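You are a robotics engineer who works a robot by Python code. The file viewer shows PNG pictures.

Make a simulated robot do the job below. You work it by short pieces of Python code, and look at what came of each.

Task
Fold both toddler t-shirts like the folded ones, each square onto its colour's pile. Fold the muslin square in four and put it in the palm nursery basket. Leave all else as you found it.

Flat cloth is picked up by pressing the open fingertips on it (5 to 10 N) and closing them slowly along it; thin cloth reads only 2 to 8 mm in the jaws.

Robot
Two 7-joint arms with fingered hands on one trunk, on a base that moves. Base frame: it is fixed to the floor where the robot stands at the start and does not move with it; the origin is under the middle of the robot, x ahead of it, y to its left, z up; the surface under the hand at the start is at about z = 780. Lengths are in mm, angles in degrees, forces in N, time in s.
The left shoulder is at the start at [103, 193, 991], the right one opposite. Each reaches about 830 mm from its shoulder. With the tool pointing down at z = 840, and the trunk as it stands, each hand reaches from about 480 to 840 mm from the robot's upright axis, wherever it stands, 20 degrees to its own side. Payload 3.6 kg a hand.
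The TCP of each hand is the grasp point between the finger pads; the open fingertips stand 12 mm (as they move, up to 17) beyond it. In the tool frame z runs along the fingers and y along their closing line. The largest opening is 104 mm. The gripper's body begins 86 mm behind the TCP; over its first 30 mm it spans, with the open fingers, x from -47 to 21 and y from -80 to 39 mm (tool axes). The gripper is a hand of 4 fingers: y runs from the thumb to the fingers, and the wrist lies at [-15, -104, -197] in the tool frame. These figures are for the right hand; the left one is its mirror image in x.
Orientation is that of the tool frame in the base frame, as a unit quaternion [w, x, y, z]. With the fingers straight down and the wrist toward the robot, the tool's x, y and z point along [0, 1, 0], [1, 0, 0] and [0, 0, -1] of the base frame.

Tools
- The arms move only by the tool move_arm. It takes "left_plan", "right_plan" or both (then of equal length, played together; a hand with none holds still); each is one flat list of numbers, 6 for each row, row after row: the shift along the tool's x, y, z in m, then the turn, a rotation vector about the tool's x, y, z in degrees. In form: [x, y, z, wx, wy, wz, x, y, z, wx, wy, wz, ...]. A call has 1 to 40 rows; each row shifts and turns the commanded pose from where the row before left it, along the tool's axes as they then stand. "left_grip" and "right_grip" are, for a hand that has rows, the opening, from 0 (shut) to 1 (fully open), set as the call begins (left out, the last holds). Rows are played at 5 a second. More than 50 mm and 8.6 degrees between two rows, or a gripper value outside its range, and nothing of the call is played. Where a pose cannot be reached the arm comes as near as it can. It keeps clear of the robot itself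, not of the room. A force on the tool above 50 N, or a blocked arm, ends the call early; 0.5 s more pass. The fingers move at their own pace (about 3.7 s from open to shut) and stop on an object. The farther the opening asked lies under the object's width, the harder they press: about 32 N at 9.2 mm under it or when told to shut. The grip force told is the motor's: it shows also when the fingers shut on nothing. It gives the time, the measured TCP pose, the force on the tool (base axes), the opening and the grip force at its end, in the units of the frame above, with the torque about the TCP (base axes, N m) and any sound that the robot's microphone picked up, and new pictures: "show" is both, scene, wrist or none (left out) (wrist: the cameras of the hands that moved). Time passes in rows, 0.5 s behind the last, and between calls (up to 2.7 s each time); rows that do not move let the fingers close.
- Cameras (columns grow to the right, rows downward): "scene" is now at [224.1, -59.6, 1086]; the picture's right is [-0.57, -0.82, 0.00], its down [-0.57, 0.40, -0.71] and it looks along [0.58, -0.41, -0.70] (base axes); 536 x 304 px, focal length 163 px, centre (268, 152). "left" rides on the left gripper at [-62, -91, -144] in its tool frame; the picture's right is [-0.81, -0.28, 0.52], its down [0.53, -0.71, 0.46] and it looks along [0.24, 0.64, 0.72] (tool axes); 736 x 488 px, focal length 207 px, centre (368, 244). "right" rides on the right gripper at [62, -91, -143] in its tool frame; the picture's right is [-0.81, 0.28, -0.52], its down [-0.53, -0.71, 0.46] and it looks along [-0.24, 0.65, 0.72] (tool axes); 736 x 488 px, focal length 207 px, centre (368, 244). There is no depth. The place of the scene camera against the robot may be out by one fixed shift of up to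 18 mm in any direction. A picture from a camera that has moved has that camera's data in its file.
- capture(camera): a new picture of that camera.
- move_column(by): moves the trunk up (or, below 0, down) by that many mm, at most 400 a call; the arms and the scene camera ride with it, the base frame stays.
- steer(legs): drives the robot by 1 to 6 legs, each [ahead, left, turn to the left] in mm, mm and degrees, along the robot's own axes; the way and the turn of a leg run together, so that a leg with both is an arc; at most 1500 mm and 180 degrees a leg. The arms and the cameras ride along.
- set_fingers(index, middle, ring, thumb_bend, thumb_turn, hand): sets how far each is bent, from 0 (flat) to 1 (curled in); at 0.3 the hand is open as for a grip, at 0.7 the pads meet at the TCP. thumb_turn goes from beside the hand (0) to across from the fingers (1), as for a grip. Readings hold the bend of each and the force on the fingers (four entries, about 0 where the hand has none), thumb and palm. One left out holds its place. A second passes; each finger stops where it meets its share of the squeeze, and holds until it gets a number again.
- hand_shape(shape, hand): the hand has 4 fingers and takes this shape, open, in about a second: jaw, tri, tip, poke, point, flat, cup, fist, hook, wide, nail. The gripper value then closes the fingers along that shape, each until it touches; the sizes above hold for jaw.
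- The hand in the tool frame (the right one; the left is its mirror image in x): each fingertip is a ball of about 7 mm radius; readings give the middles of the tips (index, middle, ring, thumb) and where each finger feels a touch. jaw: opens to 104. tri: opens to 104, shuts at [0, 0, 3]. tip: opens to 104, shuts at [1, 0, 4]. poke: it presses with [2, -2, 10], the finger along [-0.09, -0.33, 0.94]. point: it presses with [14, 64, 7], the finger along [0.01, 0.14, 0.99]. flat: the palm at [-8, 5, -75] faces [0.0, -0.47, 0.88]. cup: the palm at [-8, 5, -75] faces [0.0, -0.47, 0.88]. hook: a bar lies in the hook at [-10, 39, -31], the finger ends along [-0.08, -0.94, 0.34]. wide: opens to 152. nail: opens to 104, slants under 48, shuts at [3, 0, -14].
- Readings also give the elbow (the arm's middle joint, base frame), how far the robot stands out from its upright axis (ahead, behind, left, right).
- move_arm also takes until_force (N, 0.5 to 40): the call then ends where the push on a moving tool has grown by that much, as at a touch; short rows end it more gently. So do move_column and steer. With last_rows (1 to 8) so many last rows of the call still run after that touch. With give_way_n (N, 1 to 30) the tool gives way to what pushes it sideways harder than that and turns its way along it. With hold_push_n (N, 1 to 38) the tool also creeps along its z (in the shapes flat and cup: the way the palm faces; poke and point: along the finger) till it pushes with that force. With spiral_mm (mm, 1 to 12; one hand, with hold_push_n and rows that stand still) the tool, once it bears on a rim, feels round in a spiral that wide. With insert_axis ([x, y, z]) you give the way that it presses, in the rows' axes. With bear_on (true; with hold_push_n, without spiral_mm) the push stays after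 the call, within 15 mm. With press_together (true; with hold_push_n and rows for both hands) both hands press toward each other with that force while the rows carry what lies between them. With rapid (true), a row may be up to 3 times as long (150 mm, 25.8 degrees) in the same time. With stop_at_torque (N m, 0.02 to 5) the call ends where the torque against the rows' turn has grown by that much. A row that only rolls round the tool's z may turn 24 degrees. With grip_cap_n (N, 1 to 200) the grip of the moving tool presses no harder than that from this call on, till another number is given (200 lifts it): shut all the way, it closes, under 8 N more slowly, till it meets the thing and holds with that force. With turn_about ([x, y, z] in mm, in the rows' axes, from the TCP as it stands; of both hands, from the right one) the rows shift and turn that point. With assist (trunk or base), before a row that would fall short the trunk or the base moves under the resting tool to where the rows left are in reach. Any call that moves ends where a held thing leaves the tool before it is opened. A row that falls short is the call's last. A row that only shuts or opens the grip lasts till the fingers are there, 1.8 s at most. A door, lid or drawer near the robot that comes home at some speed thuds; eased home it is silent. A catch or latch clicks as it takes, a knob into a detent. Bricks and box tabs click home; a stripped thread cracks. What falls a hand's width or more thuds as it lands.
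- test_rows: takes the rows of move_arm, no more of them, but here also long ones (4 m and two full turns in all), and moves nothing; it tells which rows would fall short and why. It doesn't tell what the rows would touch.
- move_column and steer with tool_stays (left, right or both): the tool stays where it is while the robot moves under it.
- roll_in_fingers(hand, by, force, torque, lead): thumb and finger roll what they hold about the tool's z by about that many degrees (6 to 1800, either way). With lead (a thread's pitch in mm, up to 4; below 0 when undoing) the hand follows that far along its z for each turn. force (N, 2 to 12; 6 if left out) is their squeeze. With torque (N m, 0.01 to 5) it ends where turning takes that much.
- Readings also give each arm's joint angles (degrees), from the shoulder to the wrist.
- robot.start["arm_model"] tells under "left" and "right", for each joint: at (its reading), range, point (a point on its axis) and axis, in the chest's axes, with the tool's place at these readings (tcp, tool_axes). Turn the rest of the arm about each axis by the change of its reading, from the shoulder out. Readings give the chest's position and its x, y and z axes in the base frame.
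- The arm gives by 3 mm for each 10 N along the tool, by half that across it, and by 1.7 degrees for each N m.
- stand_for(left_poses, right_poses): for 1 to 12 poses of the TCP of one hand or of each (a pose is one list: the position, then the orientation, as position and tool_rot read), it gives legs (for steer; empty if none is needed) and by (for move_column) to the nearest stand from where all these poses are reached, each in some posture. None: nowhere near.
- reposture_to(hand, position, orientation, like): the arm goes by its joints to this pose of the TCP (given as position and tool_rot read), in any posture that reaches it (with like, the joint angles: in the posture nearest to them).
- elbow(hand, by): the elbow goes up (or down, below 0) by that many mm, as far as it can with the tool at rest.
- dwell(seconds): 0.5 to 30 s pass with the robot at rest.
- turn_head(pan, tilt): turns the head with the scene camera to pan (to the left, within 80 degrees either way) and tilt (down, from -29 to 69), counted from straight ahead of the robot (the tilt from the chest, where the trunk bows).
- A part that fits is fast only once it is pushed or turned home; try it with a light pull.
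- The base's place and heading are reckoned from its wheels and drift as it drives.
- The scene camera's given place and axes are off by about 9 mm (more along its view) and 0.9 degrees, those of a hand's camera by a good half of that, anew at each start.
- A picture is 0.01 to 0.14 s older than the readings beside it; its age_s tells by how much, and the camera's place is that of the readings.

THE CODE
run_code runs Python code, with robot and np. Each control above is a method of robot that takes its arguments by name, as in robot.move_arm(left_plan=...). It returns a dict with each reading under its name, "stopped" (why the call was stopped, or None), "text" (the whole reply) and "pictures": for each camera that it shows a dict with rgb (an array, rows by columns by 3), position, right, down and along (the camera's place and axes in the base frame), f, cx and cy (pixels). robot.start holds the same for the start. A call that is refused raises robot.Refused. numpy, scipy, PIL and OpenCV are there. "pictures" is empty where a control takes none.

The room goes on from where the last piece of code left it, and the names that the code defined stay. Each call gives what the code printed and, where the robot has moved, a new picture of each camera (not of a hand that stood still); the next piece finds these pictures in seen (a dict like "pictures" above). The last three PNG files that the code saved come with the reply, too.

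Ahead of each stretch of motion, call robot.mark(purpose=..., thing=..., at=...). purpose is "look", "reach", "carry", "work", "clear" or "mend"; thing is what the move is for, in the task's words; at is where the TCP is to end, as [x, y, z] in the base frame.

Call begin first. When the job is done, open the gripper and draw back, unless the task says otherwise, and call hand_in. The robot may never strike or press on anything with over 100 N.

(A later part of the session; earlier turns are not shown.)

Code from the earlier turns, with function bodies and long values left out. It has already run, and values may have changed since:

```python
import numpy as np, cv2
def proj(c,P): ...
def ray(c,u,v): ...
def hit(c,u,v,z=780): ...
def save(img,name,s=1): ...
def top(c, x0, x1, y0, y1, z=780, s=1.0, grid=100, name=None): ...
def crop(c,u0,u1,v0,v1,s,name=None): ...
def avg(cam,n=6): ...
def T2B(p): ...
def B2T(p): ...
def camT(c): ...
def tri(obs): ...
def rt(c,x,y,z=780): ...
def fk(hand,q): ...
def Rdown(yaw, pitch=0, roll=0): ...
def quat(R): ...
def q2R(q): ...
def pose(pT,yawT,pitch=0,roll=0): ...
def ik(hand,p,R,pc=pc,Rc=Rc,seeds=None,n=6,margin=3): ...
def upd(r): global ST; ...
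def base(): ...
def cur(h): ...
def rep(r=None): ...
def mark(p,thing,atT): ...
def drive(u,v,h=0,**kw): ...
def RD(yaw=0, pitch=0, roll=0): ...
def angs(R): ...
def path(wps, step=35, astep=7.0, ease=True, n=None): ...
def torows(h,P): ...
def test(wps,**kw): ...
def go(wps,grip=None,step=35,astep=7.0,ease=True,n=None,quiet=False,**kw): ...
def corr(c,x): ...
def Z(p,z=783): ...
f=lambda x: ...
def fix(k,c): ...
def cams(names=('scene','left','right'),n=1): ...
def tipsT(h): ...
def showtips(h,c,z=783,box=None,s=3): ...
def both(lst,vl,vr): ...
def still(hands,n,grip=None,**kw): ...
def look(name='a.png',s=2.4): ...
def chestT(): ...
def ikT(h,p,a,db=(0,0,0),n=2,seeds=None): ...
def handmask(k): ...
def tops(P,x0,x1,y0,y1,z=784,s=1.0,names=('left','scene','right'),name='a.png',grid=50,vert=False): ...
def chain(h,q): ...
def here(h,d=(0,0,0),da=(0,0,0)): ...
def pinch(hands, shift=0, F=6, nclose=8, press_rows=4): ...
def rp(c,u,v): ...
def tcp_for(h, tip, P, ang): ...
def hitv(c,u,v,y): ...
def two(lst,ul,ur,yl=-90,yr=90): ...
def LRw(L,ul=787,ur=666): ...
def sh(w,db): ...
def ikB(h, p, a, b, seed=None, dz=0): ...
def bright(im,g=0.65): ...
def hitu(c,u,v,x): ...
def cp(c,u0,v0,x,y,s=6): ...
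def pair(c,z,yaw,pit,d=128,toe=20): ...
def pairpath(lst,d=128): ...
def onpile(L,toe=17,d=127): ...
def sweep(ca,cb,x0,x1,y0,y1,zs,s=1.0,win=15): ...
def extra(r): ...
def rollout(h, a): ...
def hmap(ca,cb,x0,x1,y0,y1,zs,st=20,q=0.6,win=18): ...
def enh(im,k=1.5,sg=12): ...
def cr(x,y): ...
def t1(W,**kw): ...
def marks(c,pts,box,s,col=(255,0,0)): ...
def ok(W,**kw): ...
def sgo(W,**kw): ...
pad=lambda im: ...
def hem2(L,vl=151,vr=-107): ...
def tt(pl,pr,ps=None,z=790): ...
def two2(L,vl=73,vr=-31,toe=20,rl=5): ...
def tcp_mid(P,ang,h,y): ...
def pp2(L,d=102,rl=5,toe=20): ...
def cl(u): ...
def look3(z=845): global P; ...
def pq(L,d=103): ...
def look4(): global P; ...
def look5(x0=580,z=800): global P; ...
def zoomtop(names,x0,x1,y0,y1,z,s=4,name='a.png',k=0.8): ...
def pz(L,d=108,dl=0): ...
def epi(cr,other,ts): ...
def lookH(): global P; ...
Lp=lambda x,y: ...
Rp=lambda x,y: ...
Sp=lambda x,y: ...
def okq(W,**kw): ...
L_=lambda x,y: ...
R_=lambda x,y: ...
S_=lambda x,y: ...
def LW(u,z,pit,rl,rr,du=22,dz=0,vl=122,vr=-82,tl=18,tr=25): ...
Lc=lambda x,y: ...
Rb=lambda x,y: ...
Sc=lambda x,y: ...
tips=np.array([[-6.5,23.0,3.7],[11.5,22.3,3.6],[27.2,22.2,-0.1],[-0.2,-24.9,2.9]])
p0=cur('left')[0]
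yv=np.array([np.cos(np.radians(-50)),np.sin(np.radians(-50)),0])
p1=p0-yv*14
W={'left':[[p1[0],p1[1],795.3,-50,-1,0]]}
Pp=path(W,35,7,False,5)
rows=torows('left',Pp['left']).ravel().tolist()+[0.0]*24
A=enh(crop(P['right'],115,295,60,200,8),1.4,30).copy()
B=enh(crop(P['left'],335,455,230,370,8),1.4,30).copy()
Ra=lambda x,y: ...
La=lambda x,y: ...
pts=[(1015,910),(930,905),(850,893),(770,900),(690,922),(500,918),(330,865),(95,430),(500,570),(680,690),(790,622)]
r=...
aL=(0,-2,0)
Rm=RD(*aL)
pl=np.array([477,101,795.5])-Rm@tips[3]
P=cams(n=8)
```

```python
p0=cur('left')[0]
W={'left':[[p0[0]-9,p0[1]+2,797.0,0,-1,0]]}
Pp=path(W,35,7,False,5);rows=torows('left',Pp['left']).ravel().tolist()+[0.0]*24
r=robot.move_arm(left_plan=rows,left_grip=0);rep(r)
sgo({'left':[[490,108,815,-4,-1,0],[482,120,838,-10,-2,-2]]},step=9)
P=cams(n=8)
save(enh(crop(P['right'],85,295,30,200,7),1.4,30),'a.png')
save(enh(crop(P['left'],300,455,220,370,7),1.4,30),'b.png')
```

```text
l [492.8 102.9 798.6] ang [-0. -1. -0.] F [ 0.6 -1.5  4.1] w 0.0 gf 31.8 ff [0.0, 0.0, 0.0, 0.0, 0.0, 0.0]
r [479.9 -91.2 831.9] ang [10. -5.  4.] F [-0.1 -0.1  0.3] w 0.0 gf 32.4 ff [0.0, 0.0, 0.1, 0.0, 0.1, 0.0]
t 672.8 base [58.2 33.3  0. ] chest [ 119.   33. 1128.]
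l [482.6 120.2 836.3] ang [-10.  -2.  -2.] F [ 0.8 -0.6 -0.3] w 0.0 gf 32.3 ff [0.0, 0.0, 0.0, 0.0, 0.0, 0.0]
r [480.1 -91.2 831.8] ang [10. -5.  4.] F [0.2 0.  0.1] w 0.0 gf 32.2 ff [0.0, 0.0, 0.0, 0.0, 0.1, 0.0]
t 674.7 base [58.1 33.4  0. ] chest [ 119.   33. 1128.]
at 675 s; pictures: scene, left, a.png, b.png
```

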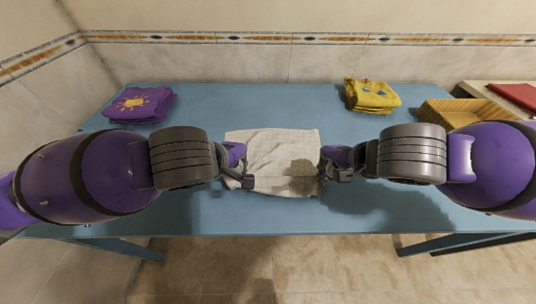

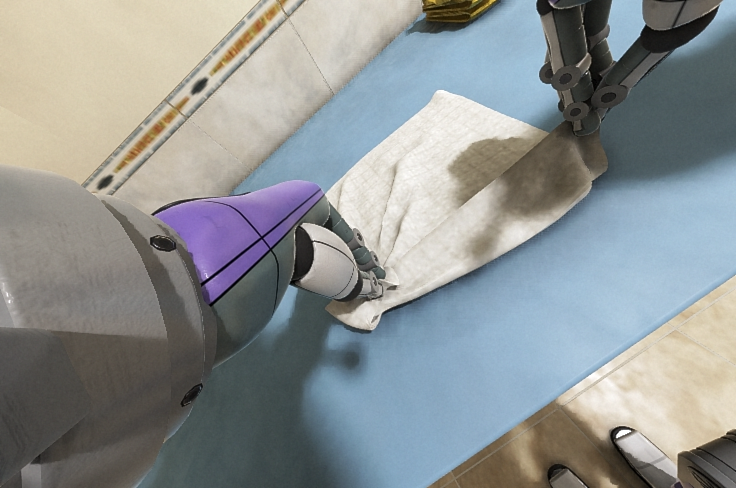

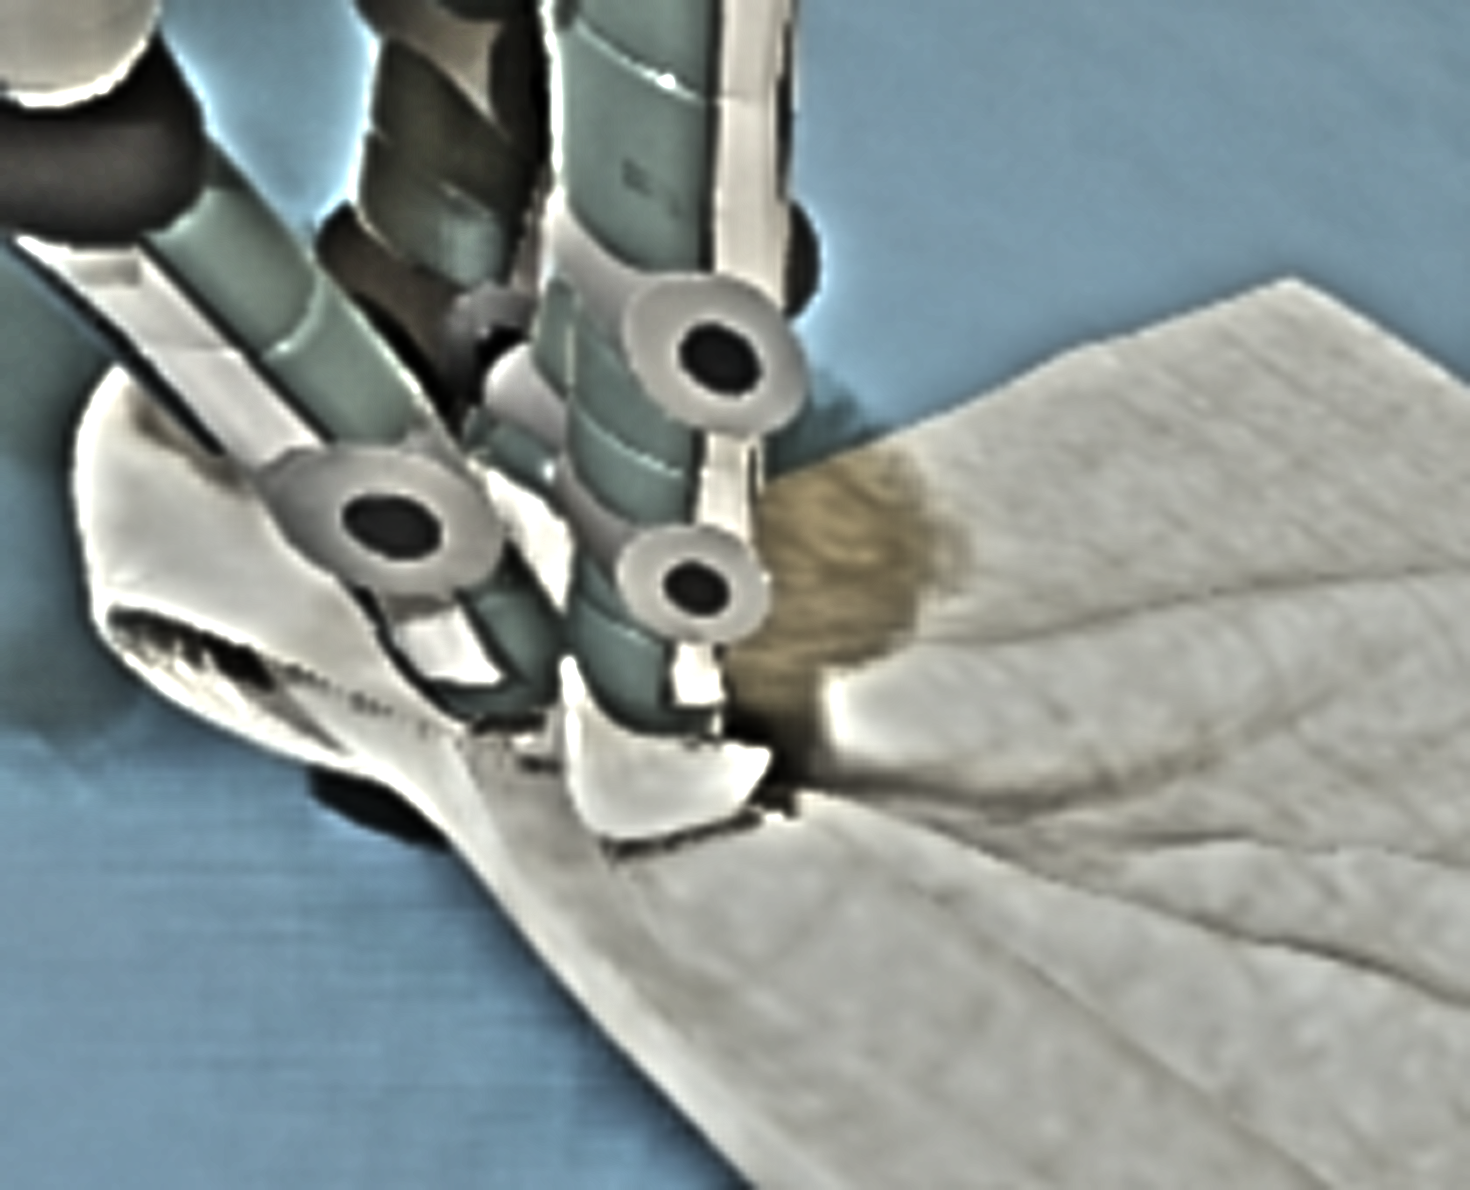

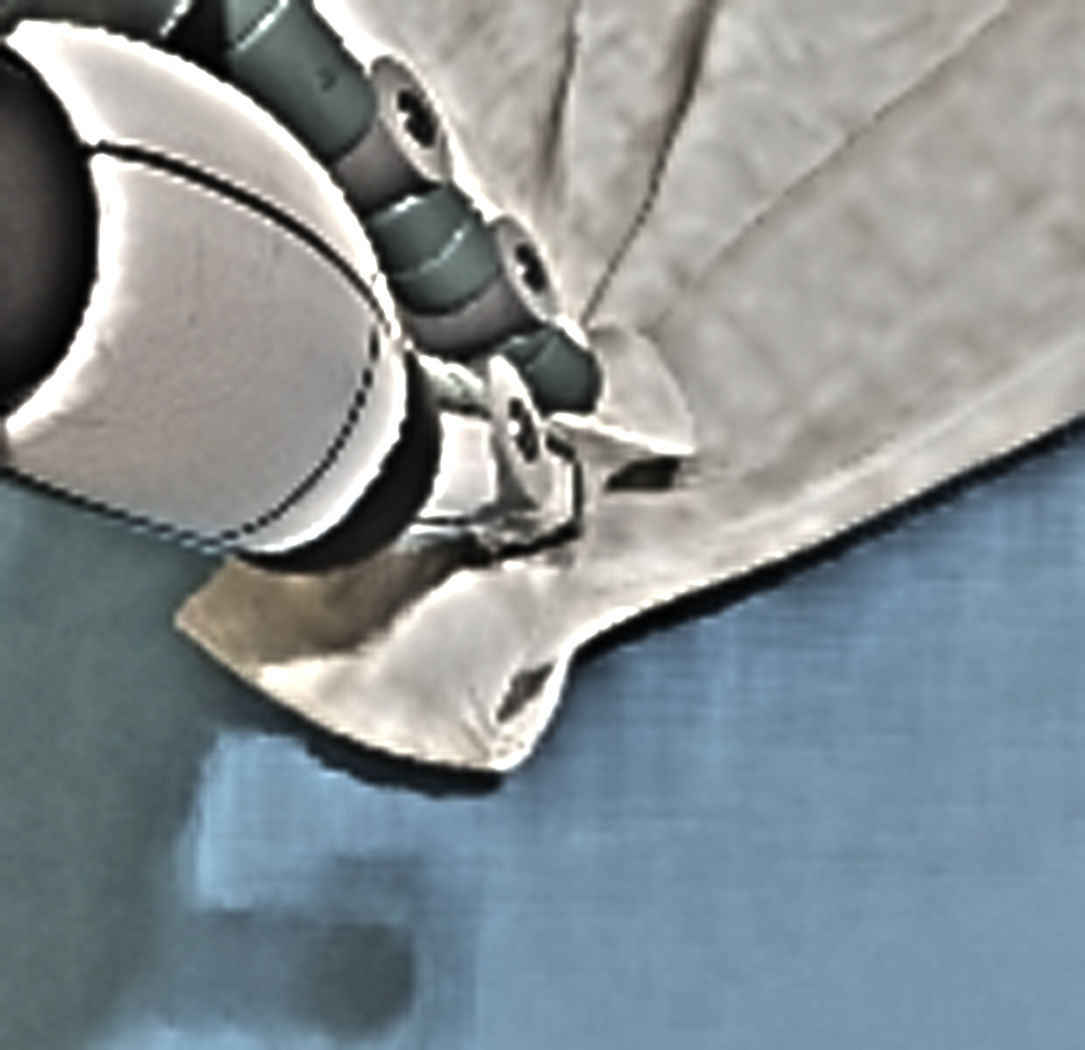

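```python
mark('work','muslin square (open out the near hem)',(490,190,890))
sgo({'left':[[485,135,870,-16,-2,-8],[490,190,890,-20,0,-14]],'right':[[482,-92,865,14,-3,8],[485,-105,890,20,0,14]]},step=5,ease=False,until_force=2.0)
P=cams(n=8)
print(np.linalg.norm(cur('left')[0]-cur('right')[0]))
save(enh(crop(P['right'],85,395,60,340,5),1.4,30),'a.png')
save(enh(crop(P['left'],300,600,100,370,5),1.4,30),'b.png')
save(enh(crop(P['scene'],205,345,115,210,10),0.9,25),'c.png')
```

```text
STOPPED: stopped in row 9 (left hand): the force on the tool changed by as much as was asked; the commanded pose now lies on the row's line, as far along as the tool got
l [484.7 133.8 870.3] ang [-16.  -2.  -8.] F [ 0.8 -2.1  0.1] w 0.0 gf 32.0 ff [0.1, 0.0, 0.1, 0.0, 0.0, 0.0]
r [481.7 -91.4 864.6] ang [14. -3.  8.] F [0.1 1.6 0. ] w 0.0 gf 31.6 ff [0.0, 0.1, 0.1, 0.0, 0.1, 0.0]
t 677.2 base [58.1 33.4  0. ] chest [ 119.   34. 1128.]
225.2379630524127
at 677 s; pictures: scene, right, left, a.png, b.png, c.png
```

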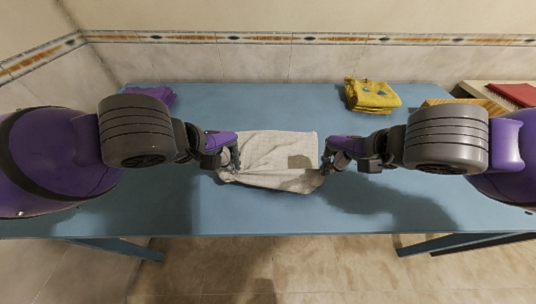

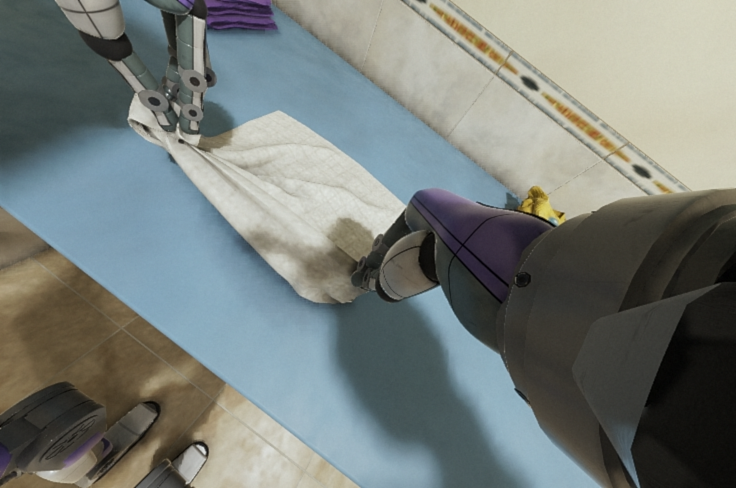

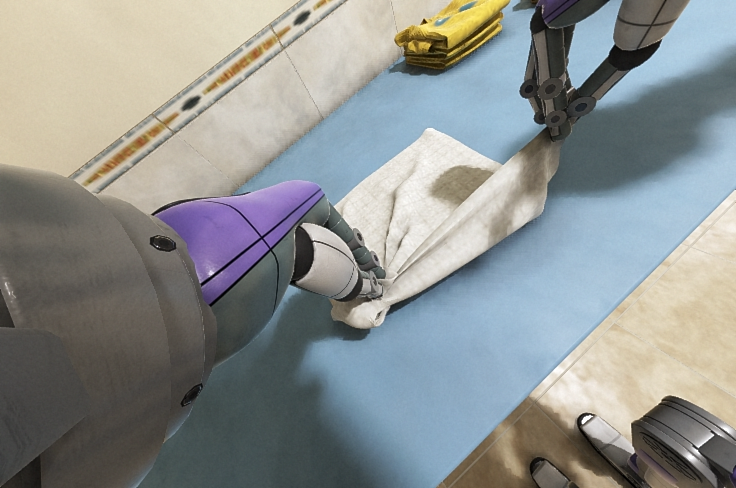

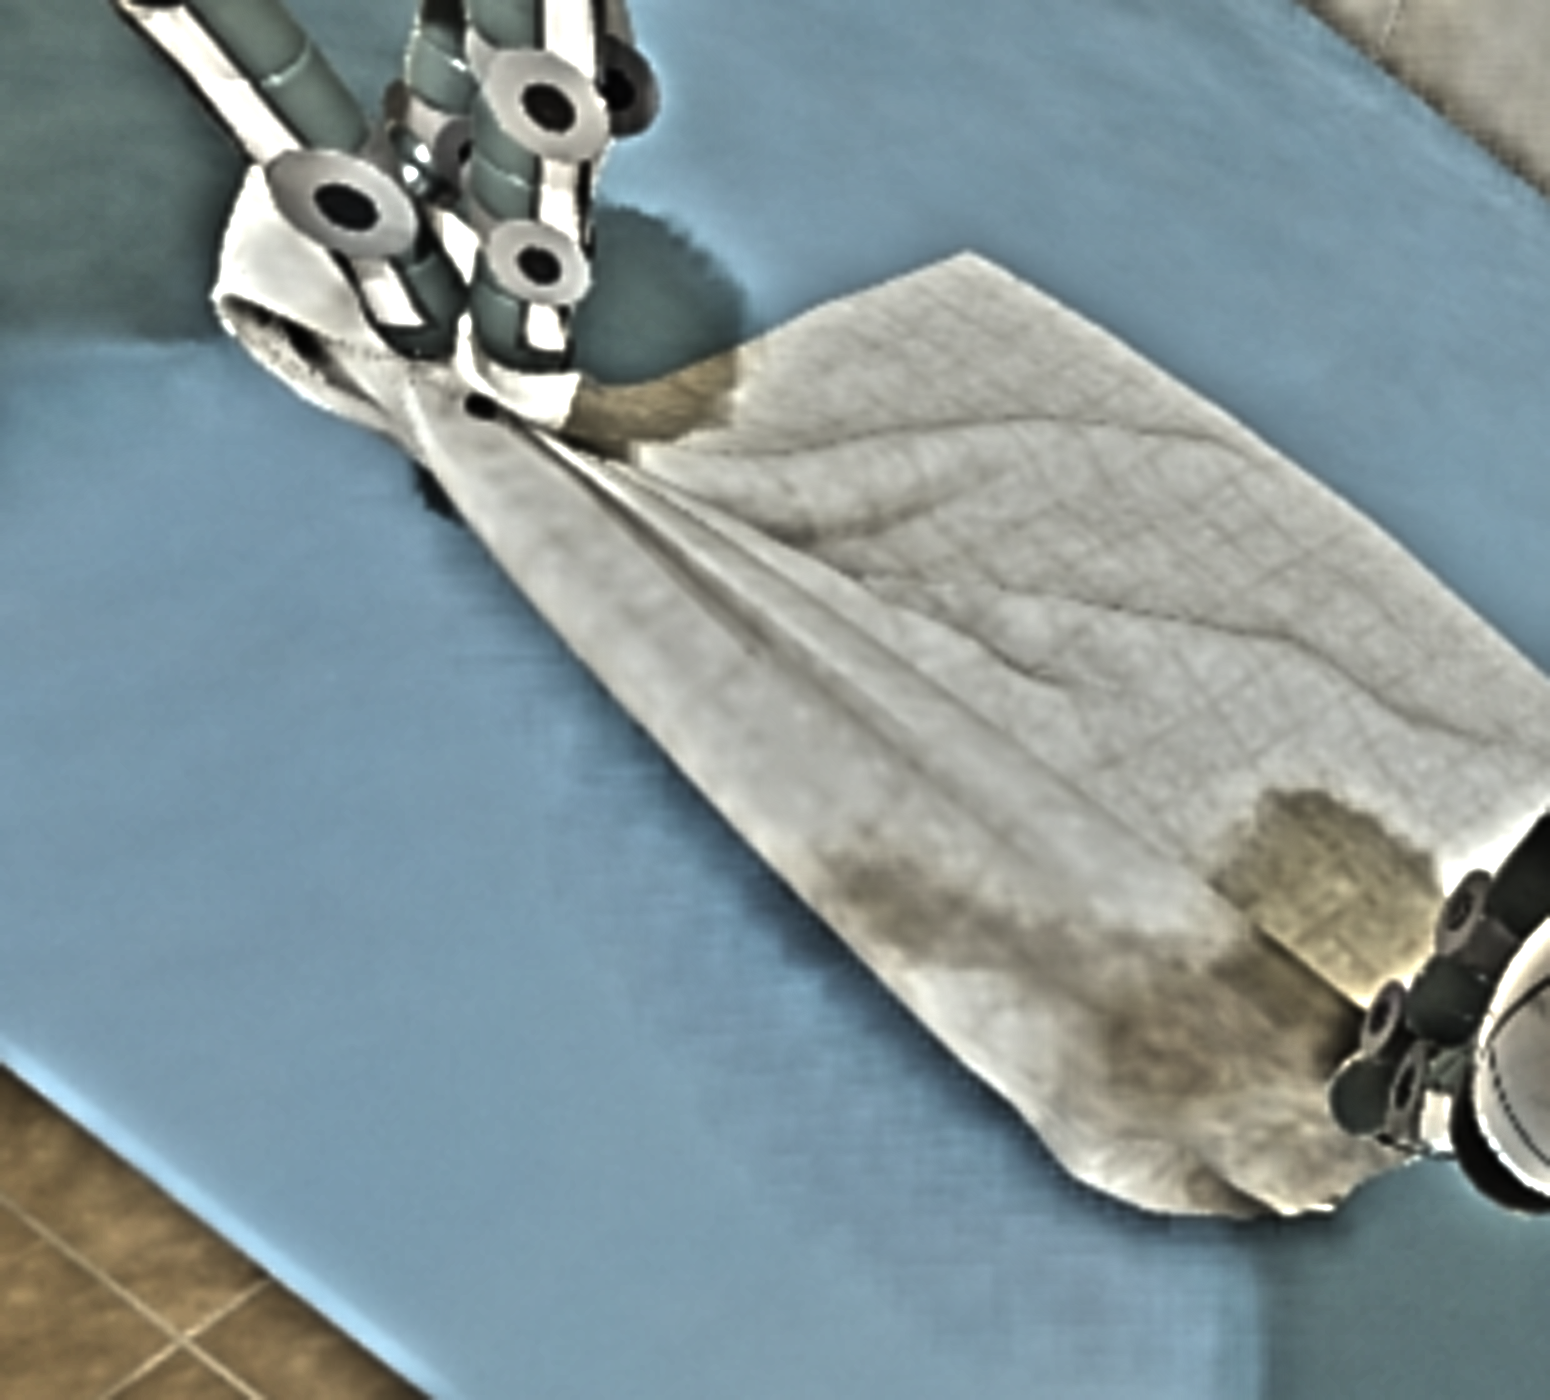

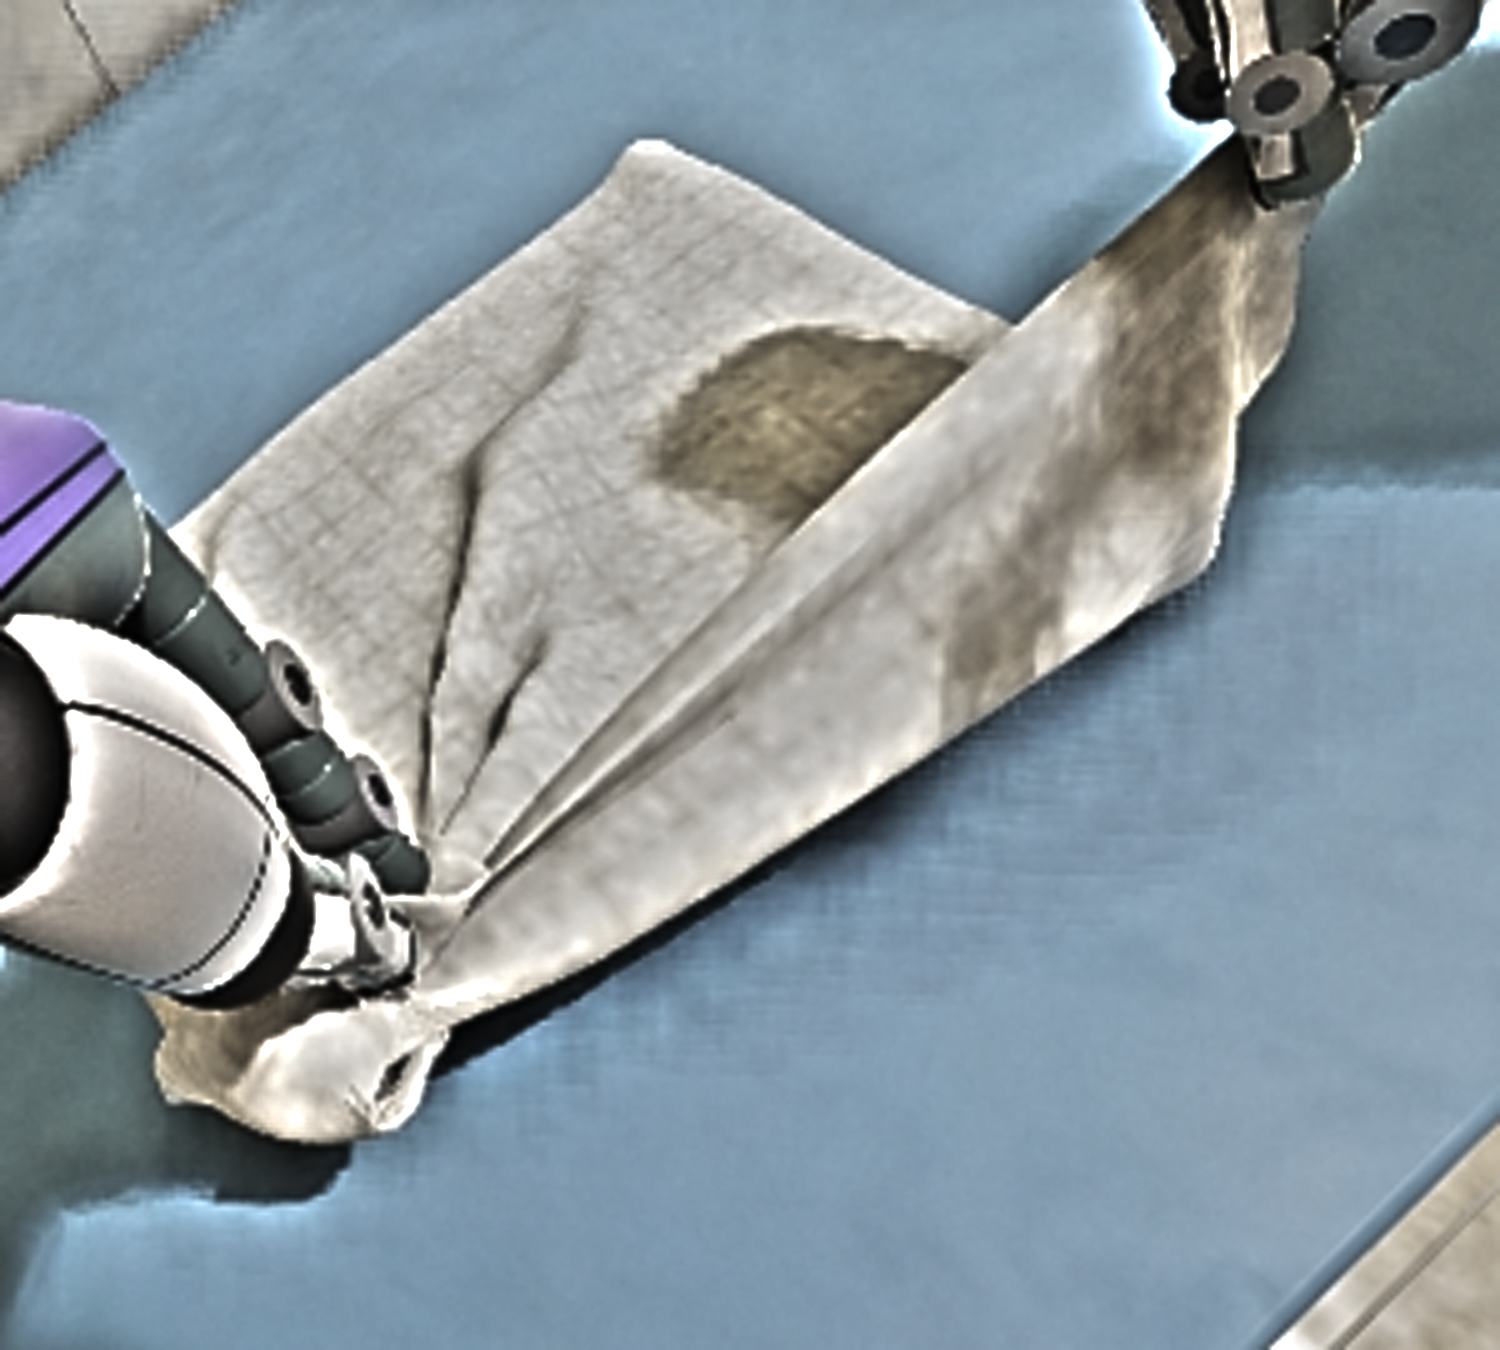

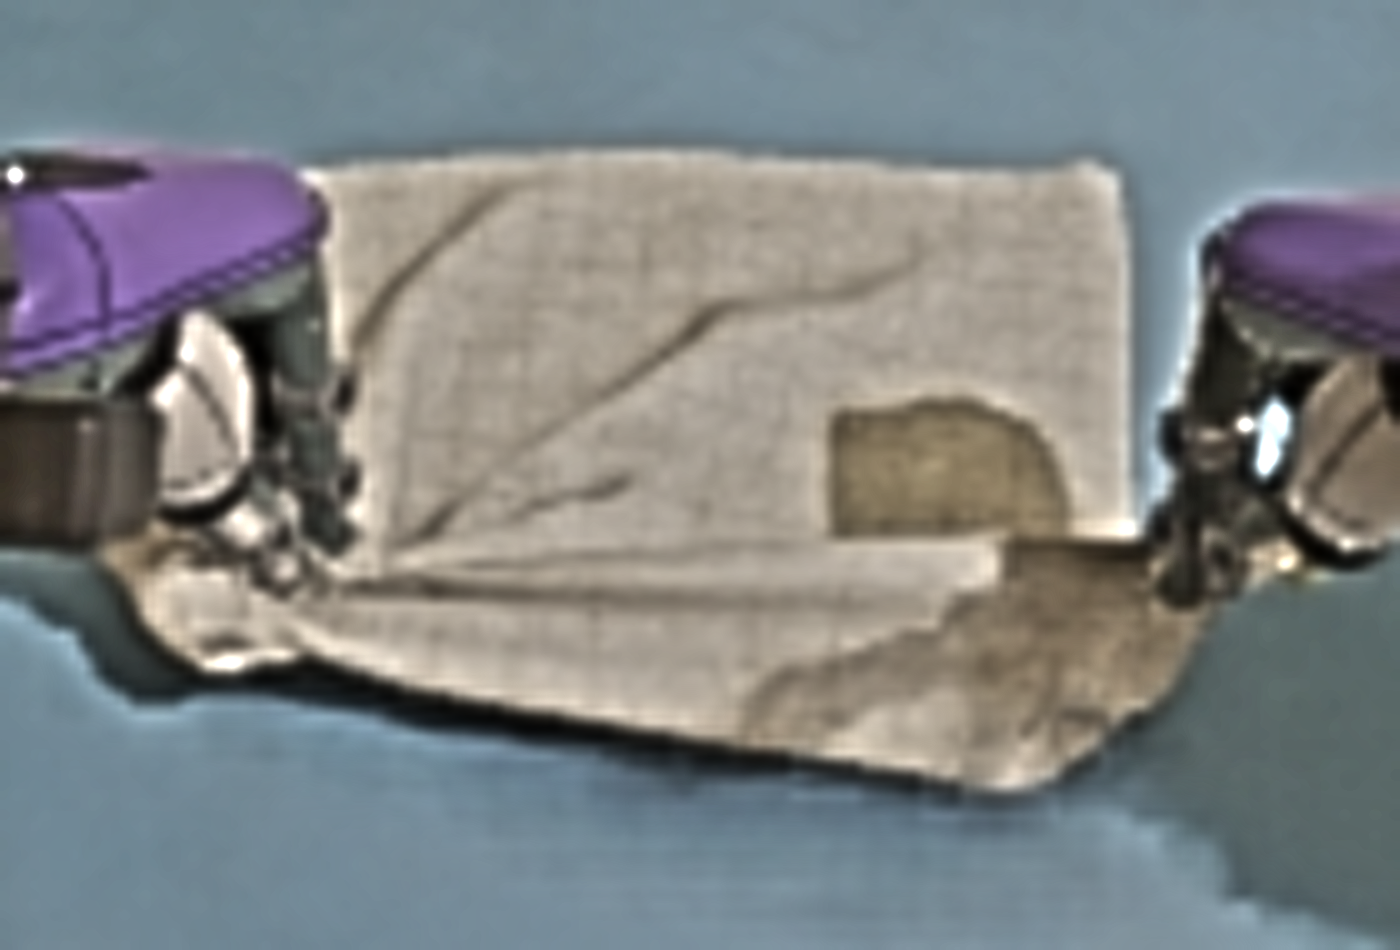

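```python
mark('mend','muslin square (near left corner)',(485,170,872))
r=robot.move_arm(left_plan=[0.0]*12,left_grip=0,grip_cap_n=2.5);rep(r)
sgo({'left':[[485,165,872,-18,-2,-10]]},step=3,ease=False,until_force=4.0)
P=cams(n=8)
print(np.linalg.norm(cur('left')[0]-cur('right')[0]))
save(enh(crop(P['right'],85,395,60,340,5),1.4,30),'a.png')
save(enh(crop(P['left'],300,600,100,370,5),1.4,30),'b.png')
```

```text
l [484.6 133.7 869.3] ang [-16.  -2.  -8.] F [ 0.7 -1.3  0. ] w 0.0 gf 4.6 ff [0.1, 0.1, 0.1, 0.0, 0.1, 0.0]
r [481.8 -91.7 864.4] ang [14. -3.  8.] F [0.3 0.7 0.3] w 0.0 gf 32.3 ff [0.0, 0.0, 0.0, 0.1, 0.1, 0.0]
t 678.0 base [58.1 33.4  0. ] chest [ 119.   33. 1128.]
l [484.7 165.3 871.9] ang [-18.  -2. -10.] F [ 0.5 -0.9  0. ] w 0.0 gf 2.4 ff [0.0, 0.0, 0.0, 0.1, 0.0, 0.0]
r [481.8 -91.7 864.4] ang [14. -3.  8.] F [0.1 0.6 0.3] w 0.0 gf 31.7 ff [0.0, 0.1, 0.0, 0.0, 0.0, 0.0]
t 681.1 base [58.1 33.4  0. ] chest [ 119.   33. 1128.]
257.10025281979017
at 681 s; pictures: scene, left, a.png, b.png
```

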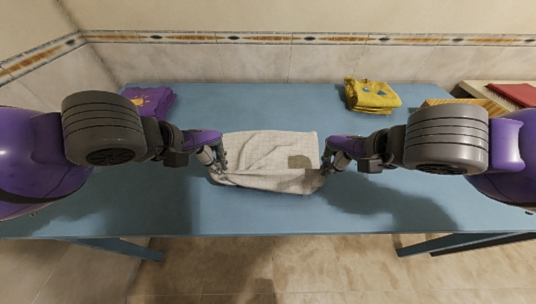

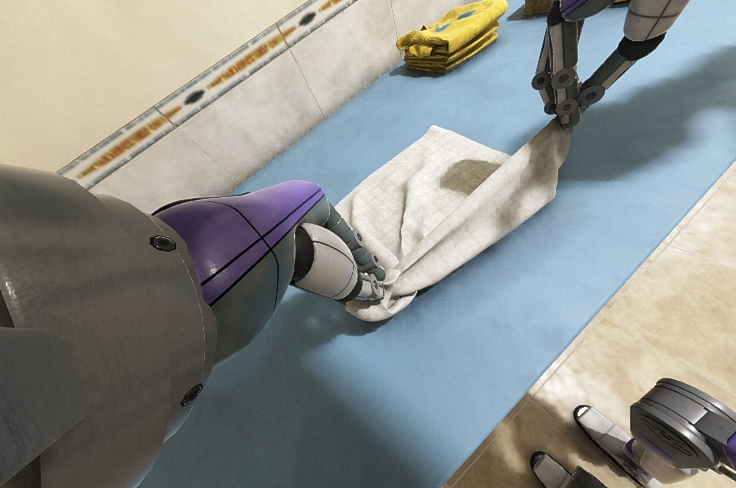

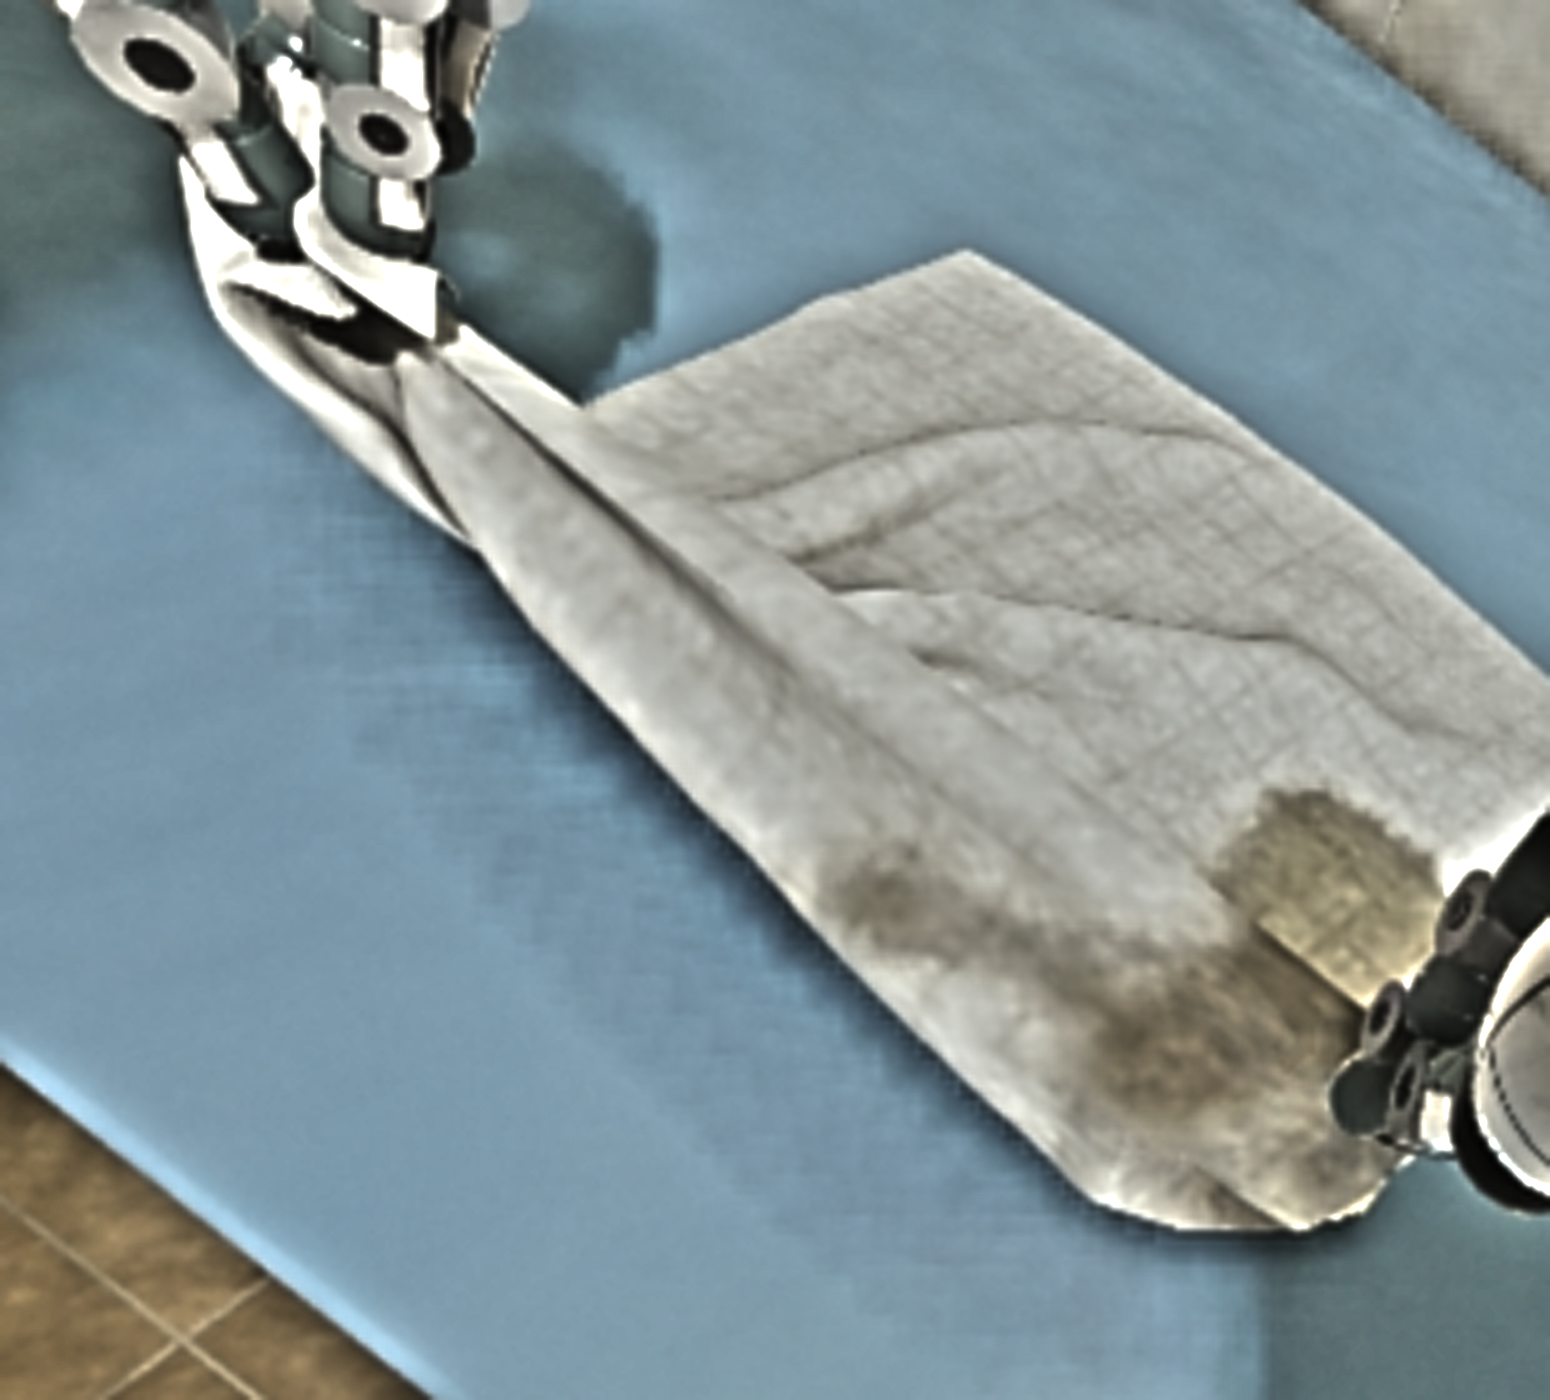

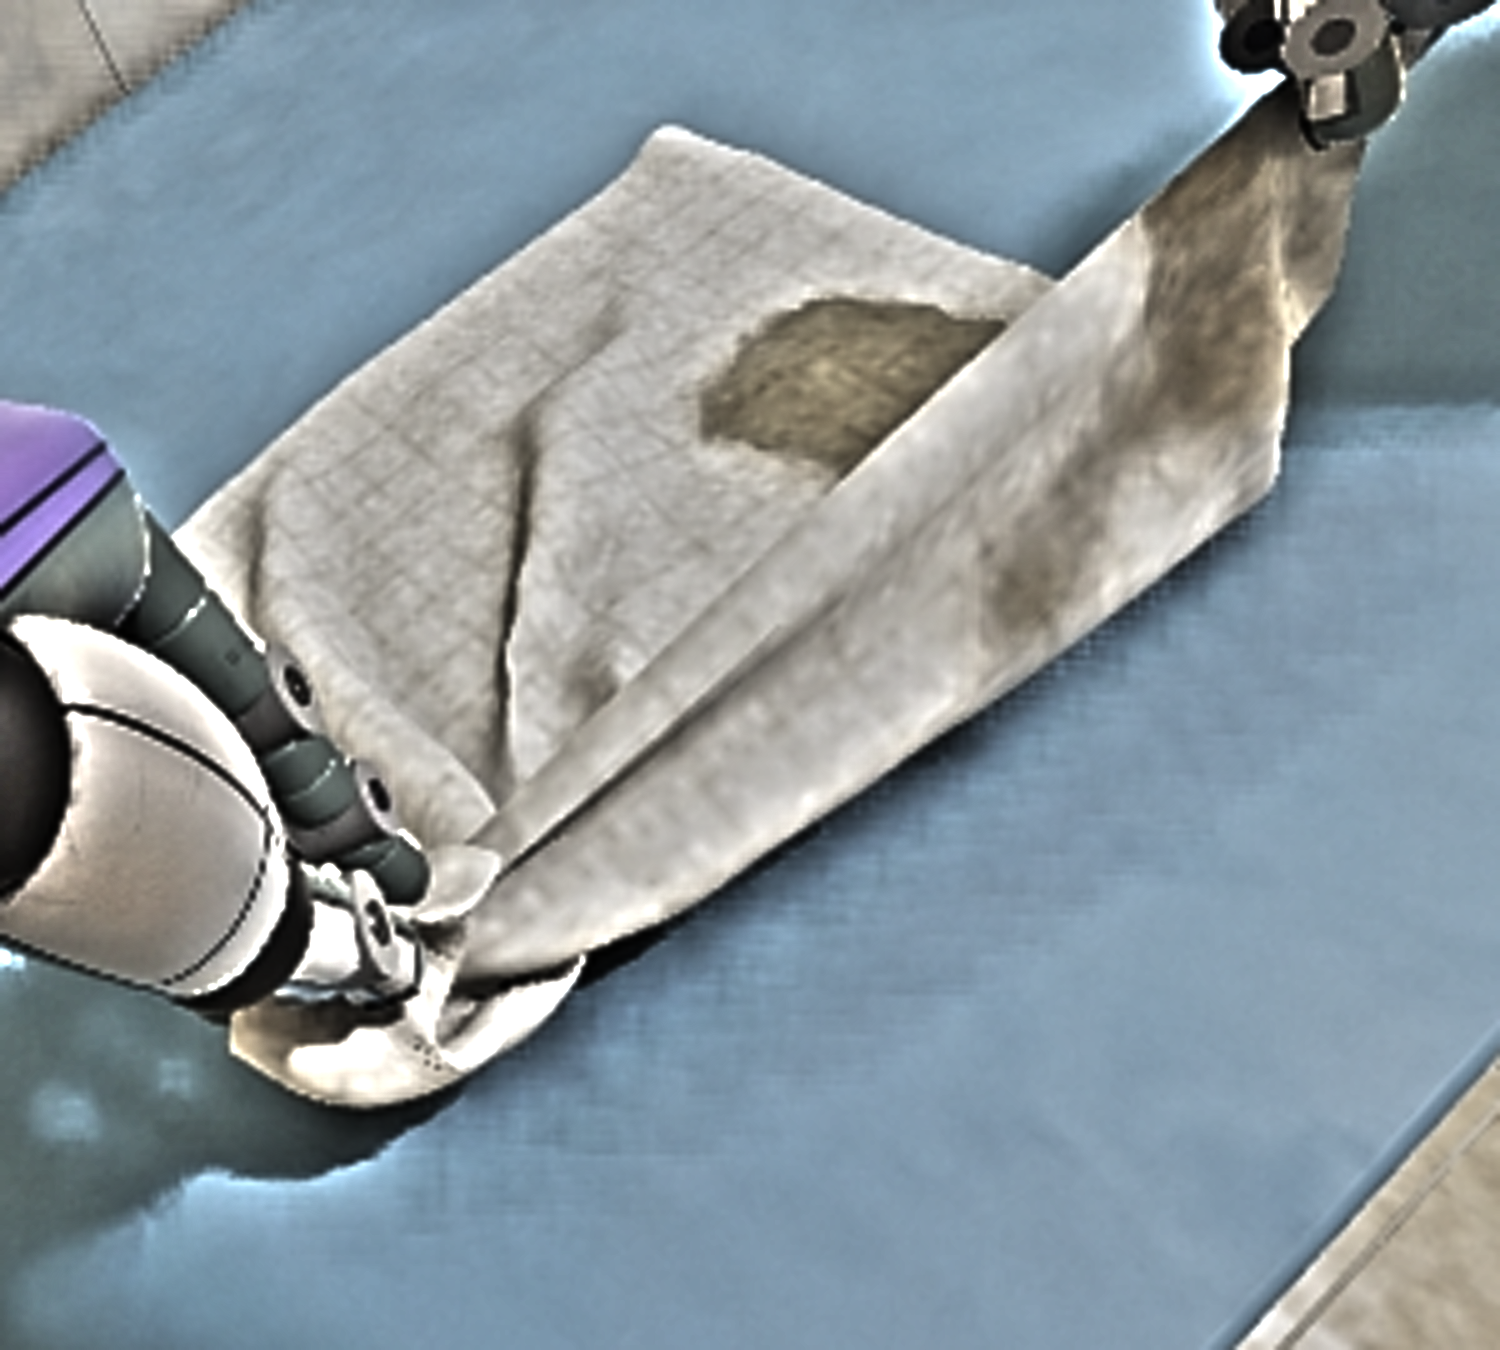

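```python
mark('mend','muslin square (near left corner)',(485,195,880))
sgo({'left':[[485,193,878,-19,-2,-12]]},step=3,ease=False,until_force=4.0)
P=cams(n=8)
print(np.linalg.norm(cur('left')[0]-cur('right')[0]))
save(enh(crop(P['right'],85,295,50,220,7),1.4,30),'a.png')
save(enh(crop(P['left'],300,600,100,370,5),1.4,30),'b.png')
```

```text
l [485.1 193.2 878.4] ang [-19.  -2. -12.] F [ 0.5 -0.6 -0.1] w 0.0 gf 2.7 ff [0.1, 0.0, 0.0, 0.0, 0.0, 0.1]
r [481.8 -91.7 864.5] ang [14. -3.  8.] F [ 0.5 -0.   0.3] w 0.0 gf 32.3 ff [0.0, 0.0, 0.1, 0.0, 0.0, 0.1]
t 683.5 base [58.1 33.4  0. ] chest [ 119.   33. 1128.]
285.21006293607525
at 684 s; pictures: scene, left, a.png, b.png
```

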